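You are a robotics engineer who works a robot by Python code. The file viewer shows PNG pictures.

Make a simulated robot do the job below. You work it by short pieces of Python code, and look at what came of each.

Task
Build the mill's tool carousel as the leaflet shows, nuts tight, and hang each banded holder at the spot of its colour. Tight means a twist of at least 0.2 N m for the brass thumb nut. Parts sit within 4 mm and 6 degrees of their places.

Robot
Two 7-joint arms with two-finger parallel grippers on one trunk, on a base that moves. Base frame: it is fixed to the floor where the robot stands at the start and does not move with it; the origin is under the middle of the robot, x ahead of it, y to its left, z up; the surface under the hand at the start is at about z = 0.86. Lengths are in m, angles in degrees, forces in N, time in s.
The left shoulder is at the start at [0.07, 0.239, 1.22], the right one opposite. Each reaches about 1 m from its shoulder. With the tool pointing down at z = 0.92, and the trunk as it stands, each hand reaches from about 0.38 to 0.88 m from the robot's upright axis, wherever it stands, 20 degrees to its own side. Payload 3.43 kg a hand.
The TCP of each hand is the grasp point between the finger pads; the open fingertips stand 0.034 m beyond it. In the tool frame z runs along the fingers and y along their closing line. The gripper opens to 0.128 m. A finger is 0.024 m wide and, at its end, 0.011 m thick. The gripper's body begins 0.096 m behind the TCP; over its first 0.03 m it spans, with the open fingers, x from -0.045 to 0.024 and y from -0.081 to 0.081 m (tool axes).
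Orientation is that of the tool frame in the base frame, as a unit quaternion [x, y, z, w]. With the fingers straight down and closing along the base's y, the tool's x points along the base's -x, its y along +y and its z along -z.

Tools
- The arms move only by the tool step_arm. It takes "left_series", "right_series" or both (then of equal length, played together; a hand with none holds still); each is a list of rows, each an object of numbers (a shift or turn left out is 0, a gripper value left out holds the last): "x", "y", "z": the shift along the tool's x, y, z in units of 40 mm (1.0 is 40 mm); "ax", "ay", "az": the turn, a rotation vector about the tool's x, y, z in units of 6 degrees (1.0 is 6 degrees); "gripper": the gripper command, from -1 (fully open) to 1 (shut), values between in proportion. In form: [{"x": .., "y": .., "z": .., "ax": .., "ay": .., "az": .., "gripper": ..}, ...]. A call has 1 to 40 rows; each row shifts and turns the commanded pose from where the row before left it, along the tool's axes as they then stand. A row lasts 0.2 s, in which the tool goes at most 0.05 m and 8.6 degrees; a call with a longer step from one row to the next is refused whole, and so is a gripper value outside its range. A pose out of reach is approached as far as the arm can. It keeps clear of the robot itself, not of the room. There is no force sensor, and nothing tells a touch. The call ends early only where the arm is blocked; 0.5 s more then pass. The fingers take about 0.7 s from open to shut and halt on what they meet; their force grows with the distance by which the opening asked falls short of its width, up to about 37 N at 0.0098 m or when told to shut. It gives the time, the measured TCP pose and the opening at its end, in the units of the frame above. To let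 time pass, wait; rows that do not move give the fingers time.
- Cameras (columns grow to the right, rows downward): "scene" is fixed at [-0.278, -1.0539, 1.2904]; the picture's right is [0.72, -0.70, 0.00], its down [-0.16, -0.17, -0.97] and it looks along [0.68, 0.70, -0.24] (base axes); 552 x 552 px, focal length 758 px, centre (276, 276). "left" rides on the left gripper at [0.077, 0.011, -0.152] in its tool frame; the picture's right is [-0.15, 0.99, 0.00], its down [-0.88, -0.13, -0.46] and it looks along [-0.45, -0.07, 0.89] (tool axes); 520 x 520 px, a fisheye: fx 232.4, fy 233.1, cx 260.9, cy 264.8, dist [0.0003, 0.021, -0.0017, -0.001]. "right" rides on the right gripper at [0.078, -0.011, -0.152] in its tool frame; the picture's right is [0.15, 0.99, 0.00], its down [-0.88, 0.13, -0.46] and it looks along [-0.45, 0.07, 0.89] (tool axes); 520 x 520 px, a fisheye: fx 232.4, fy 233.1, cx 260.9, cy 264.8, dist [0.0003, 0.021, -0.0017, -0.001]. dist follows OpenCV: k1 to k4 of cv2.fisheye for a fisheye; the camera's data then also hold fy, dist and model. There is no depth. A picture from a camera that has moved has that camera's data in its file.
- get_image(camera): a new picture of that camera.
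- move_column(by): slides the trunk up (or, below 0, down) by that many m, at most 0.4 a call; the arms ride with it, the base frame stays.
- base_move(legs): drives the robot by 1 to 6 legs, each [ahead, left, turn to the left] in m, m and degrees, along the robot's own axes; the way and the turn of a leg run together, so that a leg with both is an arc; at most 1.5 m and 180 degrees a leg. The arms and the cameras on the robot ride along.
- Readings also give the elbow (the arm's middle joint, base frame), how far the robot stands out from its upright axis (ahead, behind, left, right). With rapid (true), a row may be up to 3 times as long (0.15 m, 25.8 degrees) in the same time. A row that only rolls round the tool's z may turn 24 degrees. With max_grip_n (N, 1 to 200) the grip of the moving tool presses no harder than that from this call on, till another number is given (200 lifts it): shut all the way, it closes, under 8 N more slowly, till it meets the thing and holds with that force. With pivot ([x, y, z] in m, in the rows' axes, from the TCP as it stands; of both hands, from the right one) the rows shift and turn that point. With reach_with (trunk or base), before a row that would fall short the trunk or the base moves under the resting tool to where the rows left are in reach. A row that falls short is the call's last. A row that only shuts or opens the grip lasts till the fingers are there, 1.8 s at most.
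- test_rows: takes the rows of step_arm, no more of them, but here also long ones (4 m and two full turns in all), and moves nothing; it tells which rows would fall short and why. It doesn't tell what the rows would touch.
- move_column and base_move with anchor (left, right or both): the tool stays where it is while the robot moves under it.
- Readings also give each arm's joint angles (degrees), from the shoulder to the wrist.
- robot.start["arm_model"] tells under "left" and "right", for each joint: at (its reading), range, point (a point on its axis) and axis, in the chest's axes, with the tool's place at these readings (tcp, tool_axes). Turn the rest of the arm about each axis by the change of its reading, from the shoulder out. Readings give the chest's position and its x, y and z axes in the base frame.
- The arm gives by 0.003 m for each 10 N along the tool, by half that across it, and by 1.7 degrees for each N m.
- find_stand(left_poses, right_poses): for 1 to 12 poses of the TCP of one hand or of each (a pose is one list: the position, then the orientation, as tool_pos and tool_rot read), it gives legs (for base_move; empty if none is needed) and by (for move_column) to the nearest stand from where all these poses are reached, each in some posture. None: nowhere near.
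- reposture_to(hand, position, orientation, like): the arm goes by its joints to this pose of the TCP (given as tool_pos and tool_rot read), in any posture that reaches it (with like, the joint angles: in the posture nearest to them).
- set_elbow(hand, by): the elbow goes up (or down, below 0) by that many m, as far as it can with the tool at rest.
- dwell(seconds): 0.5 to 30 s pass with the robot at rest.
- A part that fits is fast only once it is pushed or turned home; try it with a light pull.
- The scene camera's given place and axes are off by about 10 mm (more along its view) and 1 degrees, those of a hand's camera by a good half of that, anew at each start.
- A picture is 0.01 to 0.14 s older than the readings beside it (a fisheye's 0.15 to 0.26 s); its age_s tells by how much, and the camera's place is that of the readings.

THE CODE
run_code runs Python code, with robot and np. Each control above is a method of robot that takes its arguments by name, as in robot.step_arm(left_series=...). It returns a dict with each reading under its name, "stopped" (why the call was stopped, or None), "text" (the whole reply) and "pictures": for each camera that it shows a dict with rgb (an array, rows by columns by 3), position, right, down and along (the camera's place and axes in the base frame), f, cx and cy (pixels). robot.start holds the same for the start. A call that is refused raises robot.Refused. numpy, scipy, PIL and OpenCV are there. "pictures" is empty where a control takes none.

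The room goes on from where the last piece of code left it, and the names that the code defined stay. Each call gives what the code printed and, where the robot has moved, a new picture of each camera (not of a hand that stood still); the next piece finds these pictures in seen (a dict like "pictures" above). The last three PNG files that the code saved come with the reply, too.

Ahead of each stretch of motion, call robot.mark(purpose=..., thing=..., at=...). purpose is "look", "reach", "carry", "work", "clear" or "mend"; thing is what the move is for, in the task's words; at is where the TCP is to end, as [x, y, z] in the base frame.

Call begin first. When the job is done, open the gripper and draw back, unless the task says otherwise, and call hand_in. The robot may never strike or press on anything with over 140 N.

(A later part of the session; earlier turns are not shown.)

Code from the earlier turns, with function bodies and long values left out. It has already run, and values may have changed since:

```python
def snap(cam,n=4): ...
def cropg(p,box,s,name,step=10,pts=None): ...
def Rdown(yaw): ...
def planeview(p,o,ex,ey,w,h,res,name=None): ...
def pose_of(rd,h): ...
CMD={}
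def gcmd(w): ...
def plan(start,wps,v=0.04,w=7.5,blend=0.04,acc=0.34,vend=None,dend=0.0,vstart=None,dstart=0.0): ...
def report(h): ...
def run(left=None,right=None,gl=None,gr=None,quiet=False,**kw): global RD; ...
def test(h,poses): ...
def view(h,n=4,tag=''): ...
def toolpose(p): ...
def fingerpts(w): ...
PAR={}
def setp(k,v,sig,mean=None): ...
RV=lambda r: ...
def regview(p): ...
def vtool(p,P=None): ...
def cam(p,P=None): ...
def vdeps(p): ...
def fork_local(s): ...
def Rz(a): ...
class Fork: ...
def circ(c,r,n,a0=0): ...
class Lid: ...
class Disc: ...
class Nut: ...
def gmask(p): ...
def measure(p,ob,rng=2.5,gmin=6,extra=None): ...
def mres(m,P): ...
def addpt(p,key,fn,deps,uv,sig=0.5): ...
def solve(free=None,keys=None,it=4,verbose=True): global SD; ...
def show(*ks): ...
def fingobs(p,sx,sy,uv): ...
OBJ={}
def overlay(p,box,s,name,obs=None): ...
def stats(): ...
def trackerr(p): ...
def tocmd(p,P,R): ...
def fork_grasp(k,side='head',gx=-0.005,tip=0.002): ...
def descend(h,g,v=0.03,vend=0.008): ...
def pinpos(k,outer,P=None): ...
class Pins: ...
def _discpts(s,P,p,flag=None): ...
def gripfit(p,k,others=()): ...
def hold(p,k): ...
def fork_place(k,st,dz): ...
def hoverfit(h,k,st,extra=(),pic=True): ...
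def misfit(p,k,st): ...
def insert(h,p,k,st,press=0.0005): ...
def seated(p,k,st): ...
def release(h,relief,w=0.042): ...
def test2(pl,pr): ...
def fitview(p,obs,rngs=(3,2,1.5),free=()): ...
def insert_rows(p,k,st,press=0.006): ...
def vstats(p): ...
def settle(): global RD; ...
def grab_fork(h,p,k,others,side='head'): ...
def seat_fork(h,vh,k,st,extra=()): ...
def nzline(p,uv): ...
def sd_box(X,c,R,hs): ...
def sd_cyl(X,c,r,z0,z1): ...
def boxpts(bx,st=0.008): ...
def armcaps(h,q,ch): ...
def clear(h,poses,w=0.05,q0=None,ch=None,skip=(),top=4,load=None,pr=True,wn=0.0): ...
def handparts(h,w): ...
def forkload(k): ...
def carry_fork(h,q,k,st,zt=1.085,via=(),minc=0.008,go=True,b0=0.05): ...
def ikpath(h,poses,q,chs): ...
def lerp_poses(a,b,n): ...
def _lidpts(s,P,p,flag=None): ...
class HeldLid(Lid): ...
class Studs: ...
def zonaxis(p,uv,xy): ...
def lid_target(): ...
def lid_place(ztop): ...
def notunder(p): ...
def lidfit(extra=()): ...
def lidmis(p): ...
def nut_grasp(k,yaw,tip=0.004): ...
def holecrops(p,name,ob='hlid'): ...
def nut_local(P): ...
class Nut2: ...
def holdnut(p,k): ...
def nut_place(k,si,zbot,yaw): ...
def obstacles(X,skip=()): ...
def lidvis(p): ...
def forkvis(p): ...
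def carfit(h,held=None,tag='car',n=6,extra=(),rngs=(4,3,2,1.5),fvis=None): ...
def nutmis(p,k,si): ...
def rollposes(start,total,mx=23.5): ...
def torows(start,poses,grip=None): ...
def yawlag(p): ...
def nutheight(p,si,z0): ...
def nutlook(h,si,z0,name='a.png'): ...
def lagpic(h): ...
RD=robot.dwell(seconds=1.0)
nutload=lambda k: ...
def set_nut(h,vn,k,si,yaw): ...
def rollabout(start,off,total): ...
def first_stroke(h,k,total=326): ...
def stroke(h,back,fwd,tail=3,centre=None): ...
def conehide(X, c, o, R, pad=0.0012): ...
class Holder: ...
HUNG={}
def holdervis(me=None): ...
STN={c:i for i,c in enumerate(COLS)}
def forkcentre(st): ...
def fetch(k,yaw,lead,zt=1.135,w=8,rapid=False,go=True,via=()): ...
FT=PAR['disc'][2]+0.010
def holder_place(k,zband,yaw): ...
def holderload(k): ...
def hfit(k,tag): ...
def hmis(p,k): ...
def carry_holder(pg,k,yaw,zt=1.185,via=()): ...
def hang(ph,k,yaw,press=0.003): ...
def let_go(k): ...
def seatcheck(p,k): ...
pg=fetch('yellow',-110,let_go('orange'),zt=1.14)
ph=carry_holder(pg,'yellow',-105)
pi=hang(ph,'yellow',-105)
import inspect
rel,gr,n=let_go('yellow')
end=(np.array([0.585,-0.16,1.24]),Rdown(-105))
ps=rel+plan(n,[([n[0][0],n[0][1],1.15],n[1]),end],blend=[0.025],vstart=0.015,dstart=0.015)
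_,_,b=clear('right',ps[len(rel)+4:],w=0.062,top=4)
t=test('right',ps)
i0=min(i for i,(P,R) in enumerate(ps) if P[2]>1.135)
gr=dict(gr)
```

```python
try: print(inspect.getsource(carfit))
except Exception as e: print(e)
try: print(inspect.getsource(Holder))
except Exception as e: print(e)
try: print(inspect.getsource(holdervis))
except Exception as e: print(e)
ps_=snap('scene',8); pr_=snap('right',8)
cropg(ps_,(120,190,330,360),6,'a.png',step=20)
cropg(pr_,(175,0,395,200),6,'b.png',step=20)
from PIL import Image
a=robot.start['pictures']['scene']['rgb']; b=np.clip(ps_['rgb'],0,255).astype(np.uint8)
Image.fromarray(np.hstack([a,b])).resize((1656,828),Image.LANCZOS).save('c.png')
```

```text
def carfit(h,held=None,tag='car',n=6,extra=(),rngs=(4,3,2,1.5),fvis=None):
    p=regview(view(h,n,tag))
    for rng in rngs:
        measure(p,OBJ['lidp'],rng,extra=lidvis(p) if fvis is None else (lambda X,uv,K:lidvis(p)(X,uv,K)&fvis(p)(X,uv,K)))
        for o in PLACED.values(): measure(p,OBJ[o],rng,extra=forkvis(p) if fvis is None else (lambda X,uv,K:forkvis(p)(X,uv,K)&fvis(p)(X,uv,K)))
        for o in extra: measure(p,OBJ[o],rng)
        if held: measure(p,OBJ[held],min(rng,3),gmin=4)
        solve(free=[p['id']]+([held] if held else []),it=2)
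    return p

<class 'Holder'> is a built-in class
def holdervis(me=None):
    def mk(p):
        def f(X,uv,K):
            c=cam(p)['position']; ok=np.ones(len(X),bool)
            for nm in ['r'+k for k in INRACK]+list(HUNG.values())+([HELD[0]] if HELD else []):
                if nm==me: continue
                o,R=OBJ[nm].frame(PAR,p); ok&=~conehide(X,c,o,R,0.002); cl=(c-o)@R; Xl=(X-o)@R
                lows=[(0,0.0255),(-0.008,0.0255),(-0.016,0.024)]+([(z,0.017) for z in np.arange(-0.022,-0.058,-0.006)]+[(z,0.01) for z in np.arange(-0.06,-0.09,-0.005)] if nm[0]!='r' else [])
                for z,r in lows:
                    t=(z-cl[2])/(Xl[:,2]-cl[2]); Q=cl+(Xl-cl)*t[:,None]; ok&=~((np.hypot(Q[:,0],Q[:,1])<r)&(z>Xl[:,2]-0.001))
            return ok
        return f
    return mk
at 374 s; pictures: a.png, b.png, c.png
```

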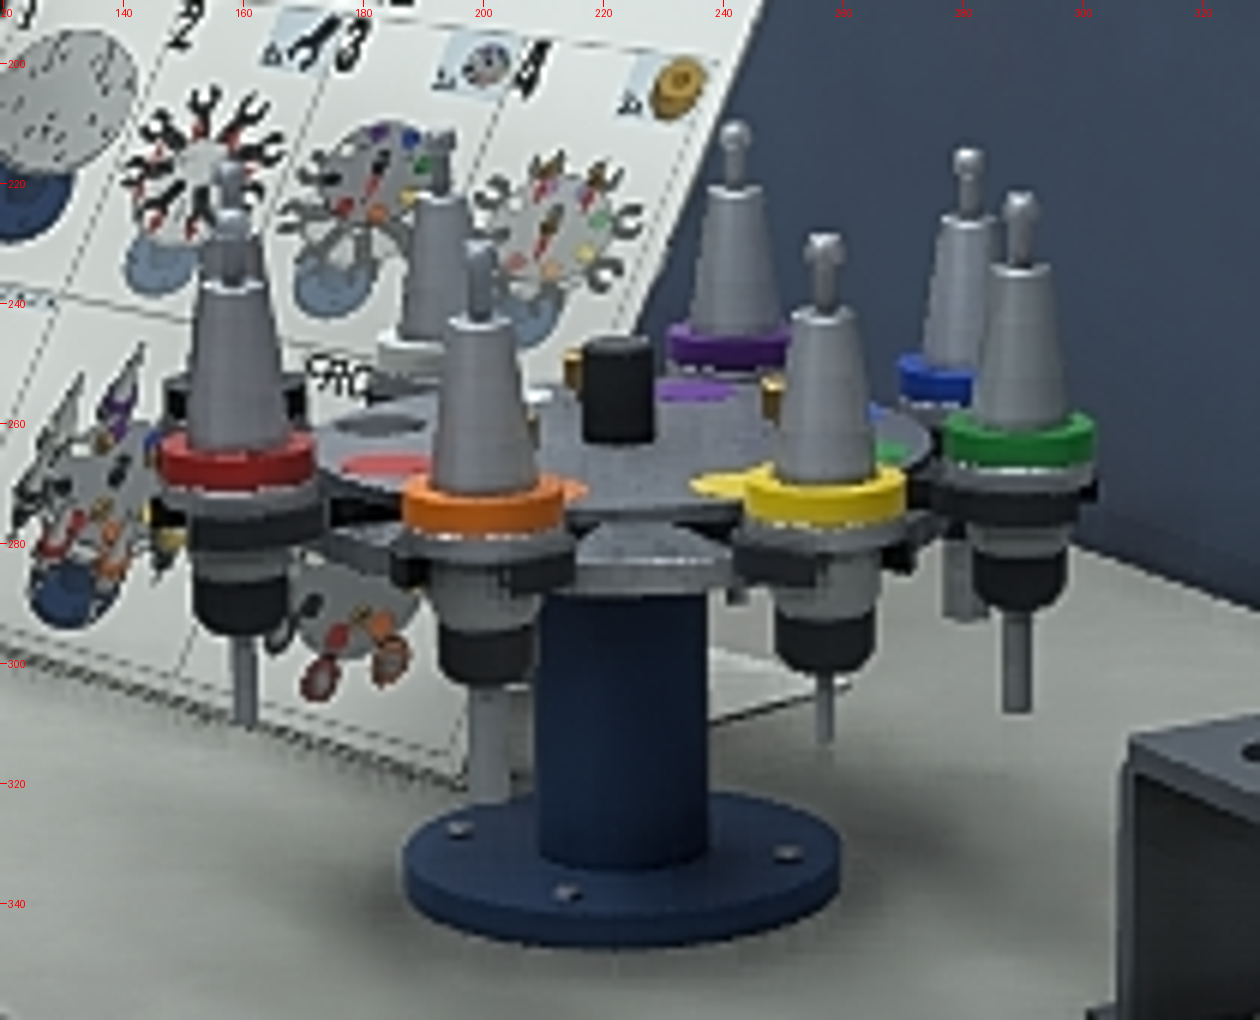

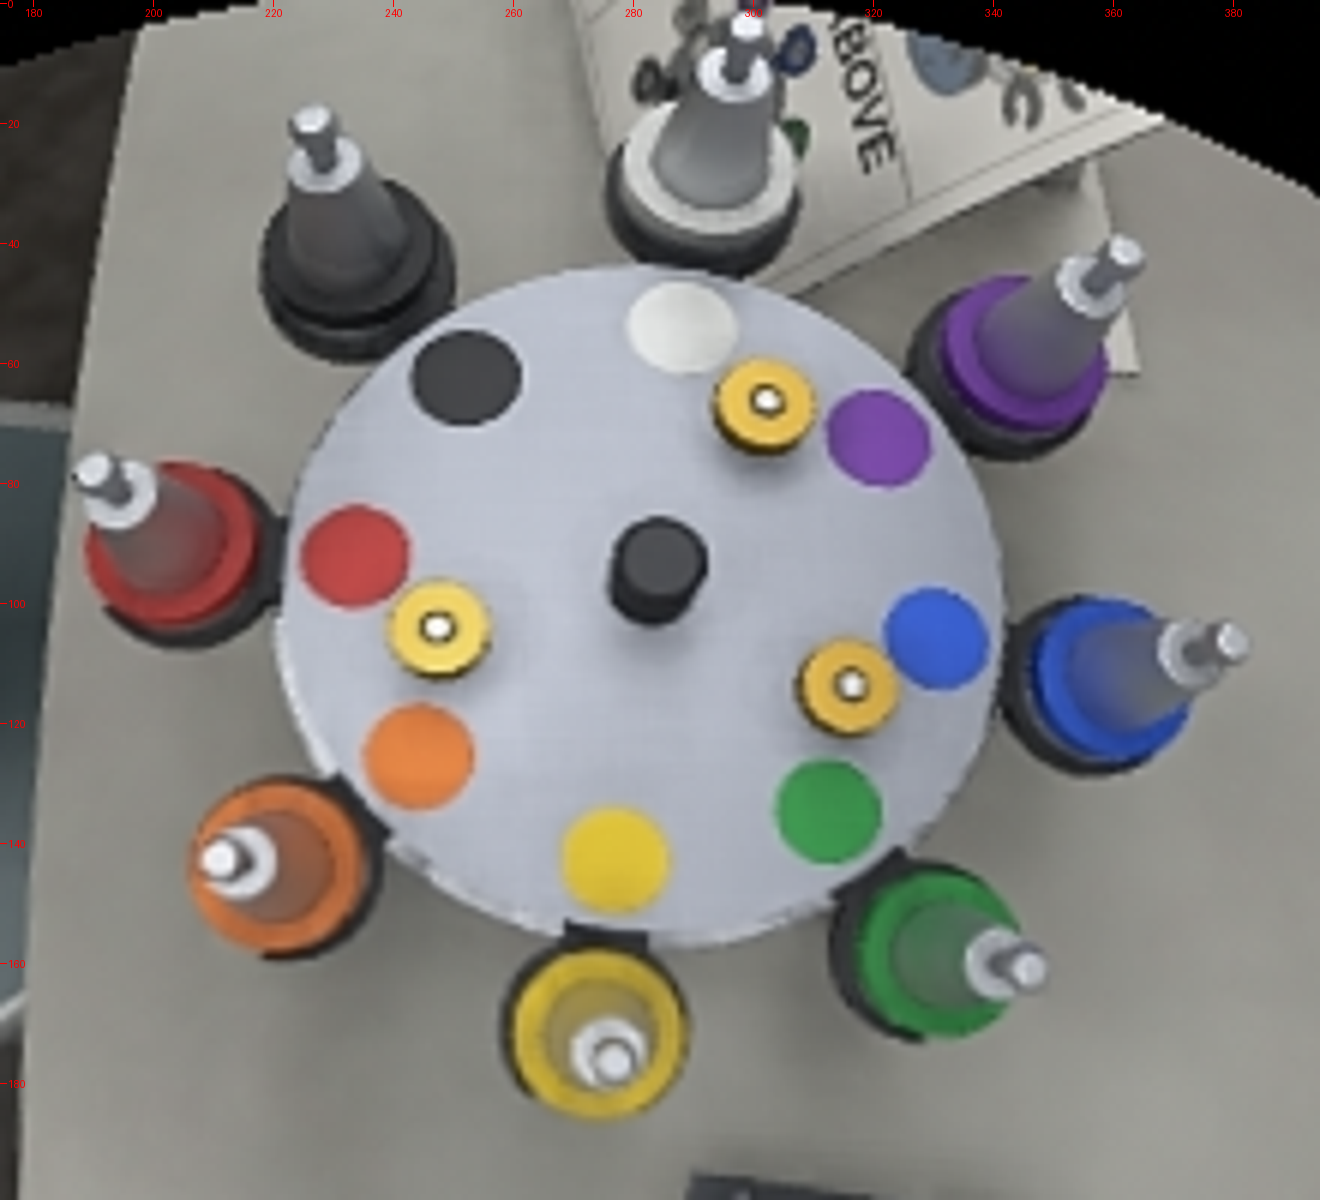

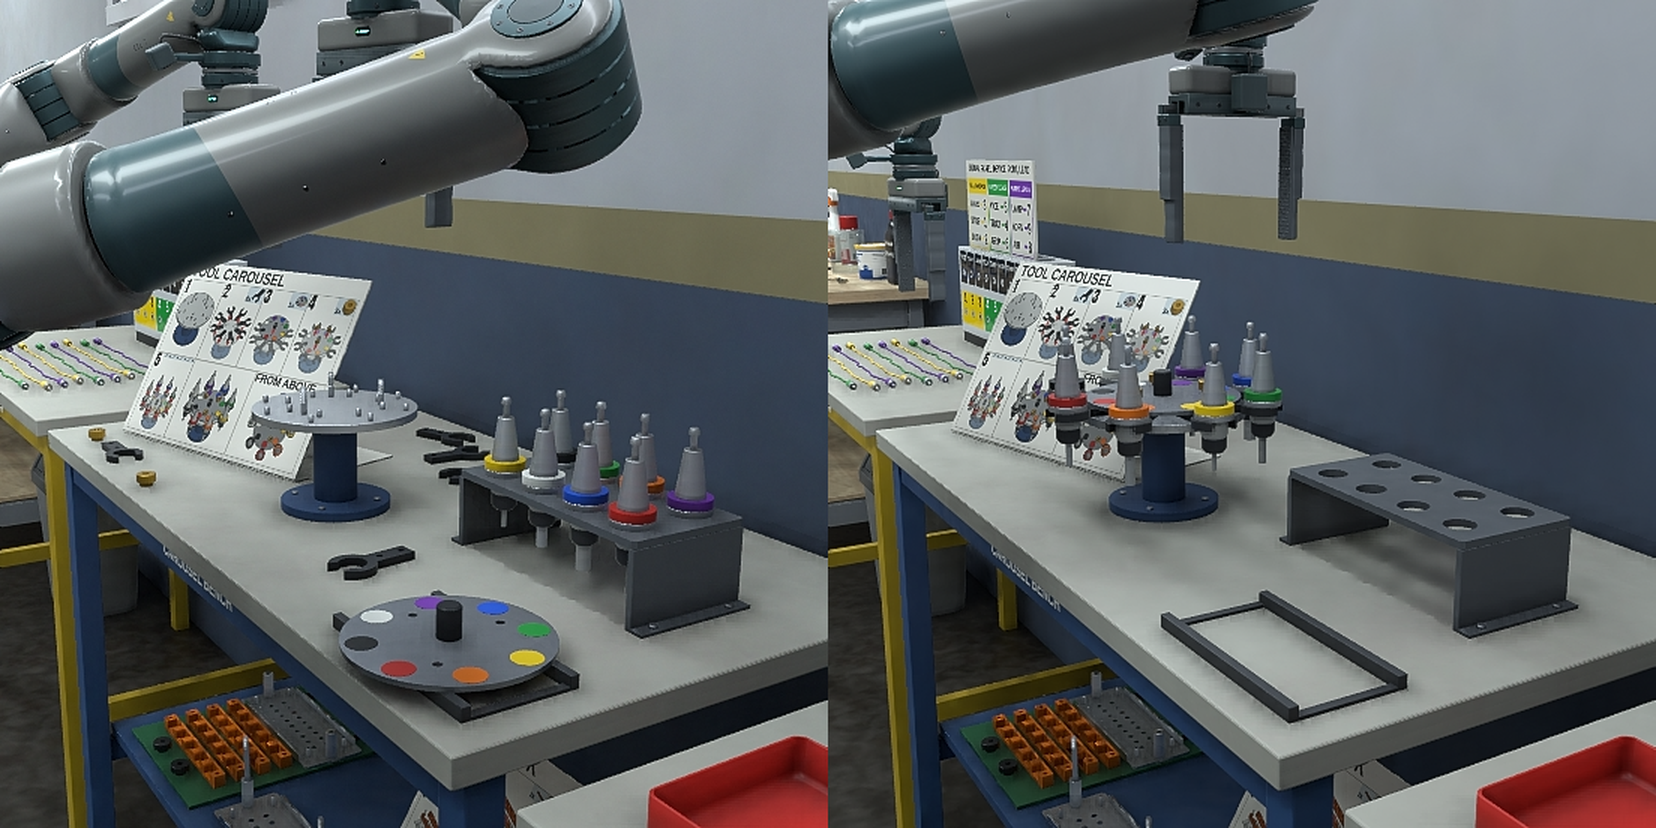

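```python
p=carfit('right',tag='final',n=8,fvis=holdervis())
psn=regview(view('scene',8,'finals'))
for rng in (2.5,2,1.5):
    for k,nm in HUNG.items():
        measure(p,OBJ[nm],rng,extra=holdervis(nm)(p))
        measure(psn,OBJ[nm],rng,extra=holdervis(nm)(psn))
    solve(free=list(HUNG.values()),it=2)
for k,nm in HUNG.items():
    o,R=OBJ[nm].frame(PAR,p)
    print(k,'off fork mm',np.round((o[:2]-forkcentre(STN[k]))*1e3,1),'flange over fork mm %.1f'%((o[2]-0.0165-FT)*1e3),'tilt deg %.1f'%np.degrees(np.arccos(min(1,R[2,2]))),'sd',np.round(SD[nm][:3]*1e3,2))
vstats(p); vstats(psn)
overlay(p,(175,0,395,200),6,'a.png'); overlay(psn,(120,190,330,360),6,'b.png')
```

```text
Traceback (most recent call last):
  File "code108", line 2, in <module>
    psn=regview(view('scene',8,'finals'))
                ~~~~^^^^^^^^^^^^^^^^^^^^
  File "code12", line 7, in view
    p=snap(h,n); p['hand']=h; p['rd']={k:v for k,v in RD.items() if k!='pictures'}; p['cmd']=CMD[h]; p['tag']=tag; VIEWS.append(p); return p
                                                                                             ~~~^^^
KeyError: 'scene'
at 374 s; pictures: none, as the robot has not moved
```

```python
for rng in (2.5,2,1.5):
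    for k,nm in HUNG.items():
        measure(p,OBJ[nm],rng,extra=holdervis(nm)(p))
    solve(free=list(HUNG.values()),it=2)
for k,nm in HUNG.items():
    o,R=OBJ[nm].frame(PAR,p)
    print(k,'off fork mm',np.round((o[:2]-forkcentre(STN[k]))*1e3,1),'flange over fork mm %.1f'%((o[2]-0.0165-FT)*1e3),'tilt deg %.1f'%np.degrees(np.arccos(min(1,R[2,2]))),'sd',np.round(SD[nm][:3]*1e3,2))
vstats(p)
overlay(p,(175,0,395,200),6,'a.png')
```

```text
white off fork mm [0.4 1.4] flange over fork mm -2.4 tilt deg 0.3 sd [0.47 1.31 1.99]
purple off fork mm [ 0.2 -0.7] flange over fork mm 1.4 tilt deg 0.6 sd [1.   1.03 2.1 ]
black off fork mm [-0.2 -0.8] flange over fork mm 0.9 tilt deg 0.3 sd [0.23 1.4  2.25]
blue off fork mm [-0.5 -0.3] flange over fork mm 0.9 tilt deg 0.1 sd [1.2  0.47 2.23]
red off fork mm [-0.1 -0.1] flange over fork mm 0.4 tilt deg 0.3 sd [0.56 0.77 2.03]
green off fork mm [0.2 0.4] flange over fork mm 1.6 tilt deg 0.2 sd [0.75 0.2  2.  ]
orange off fork mm [ 0.1 -0.4] flange over fork mm -1.0 tilt deg 0.8 sd [0.35 0.17 1.54]
yellow off fork mm [0.1 0.3] flange over fork mm -2.5 tilt deg 1.3 sd [0.12 0.16 1.25]
[('lidp', 92, 0.19), ('p0', 17, 0.07), ('p7', 16, 0.18), ('p2', 17, 0.11), ('p1', 16, 0.1), ('p4', 18, 0.12), ('p3', 16, 0.14), ('p6', 19, 0.17), ('p5', 16, 0.3), ('wwhite', 18, 0.13), ('wpurple', 25, 0.17), ('wblack', 26, 0.13), ('wblue', 25, 0.17), ('wred', 28, 0.16), ('wgreen', 29, 0.18), ('worange', 38, 0.14), ('wyellow', 51, 0.13)]
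at 374 s; pictures: a.png
```

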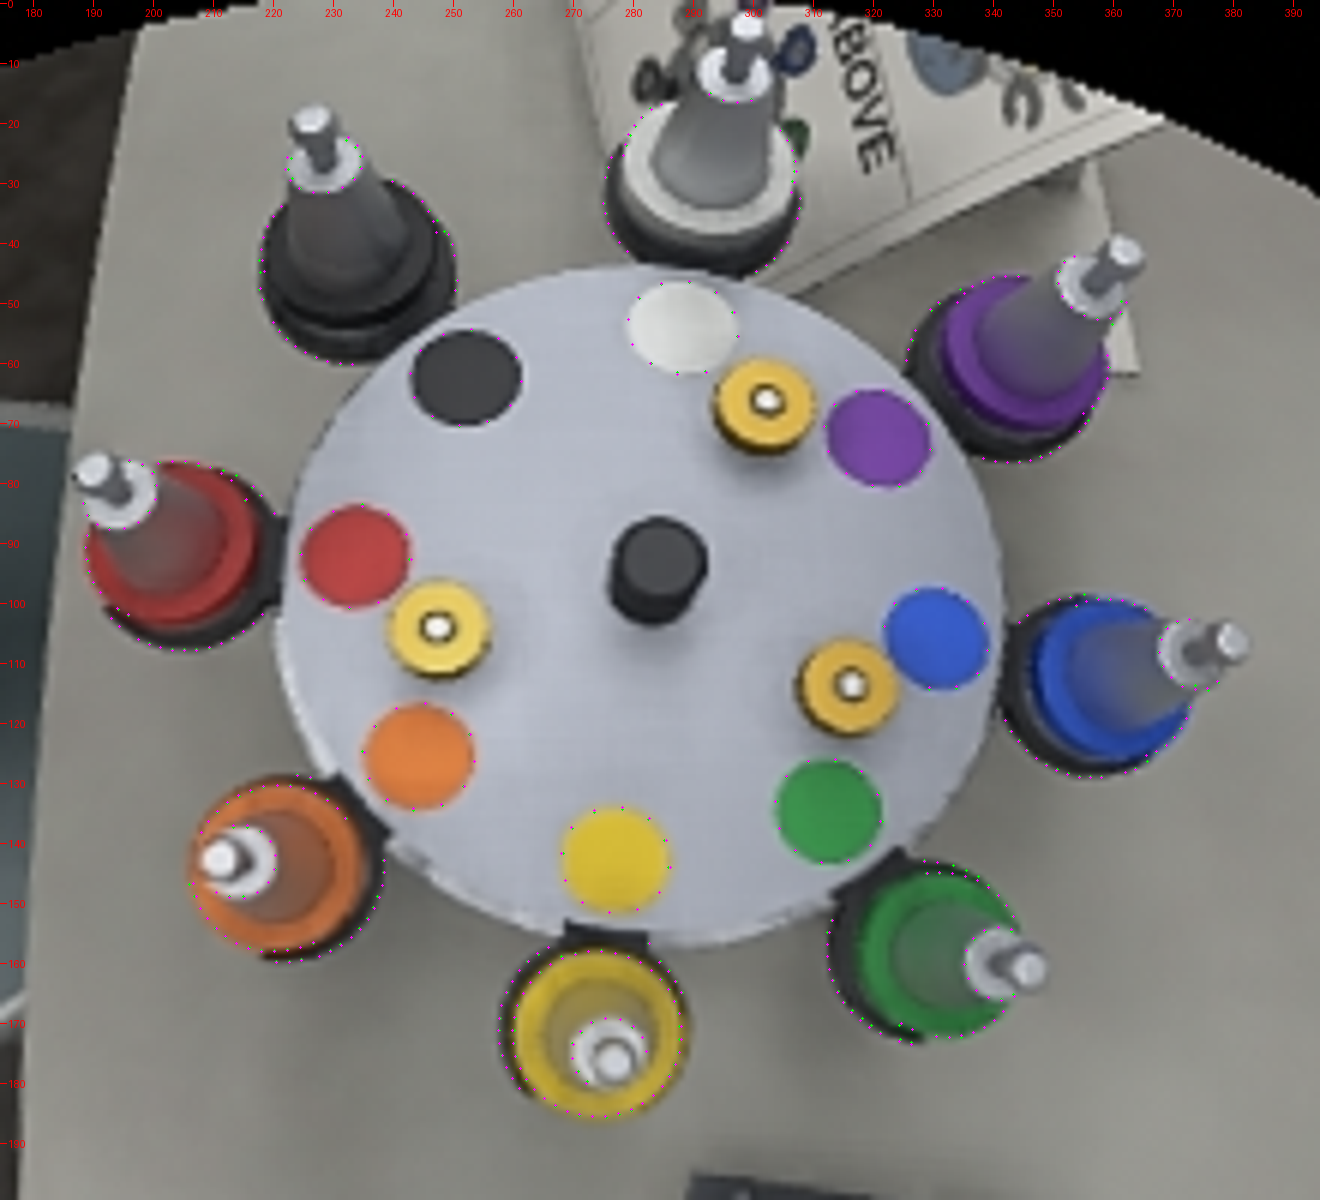

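Request:
hand_in()

```text
Handed in.
```

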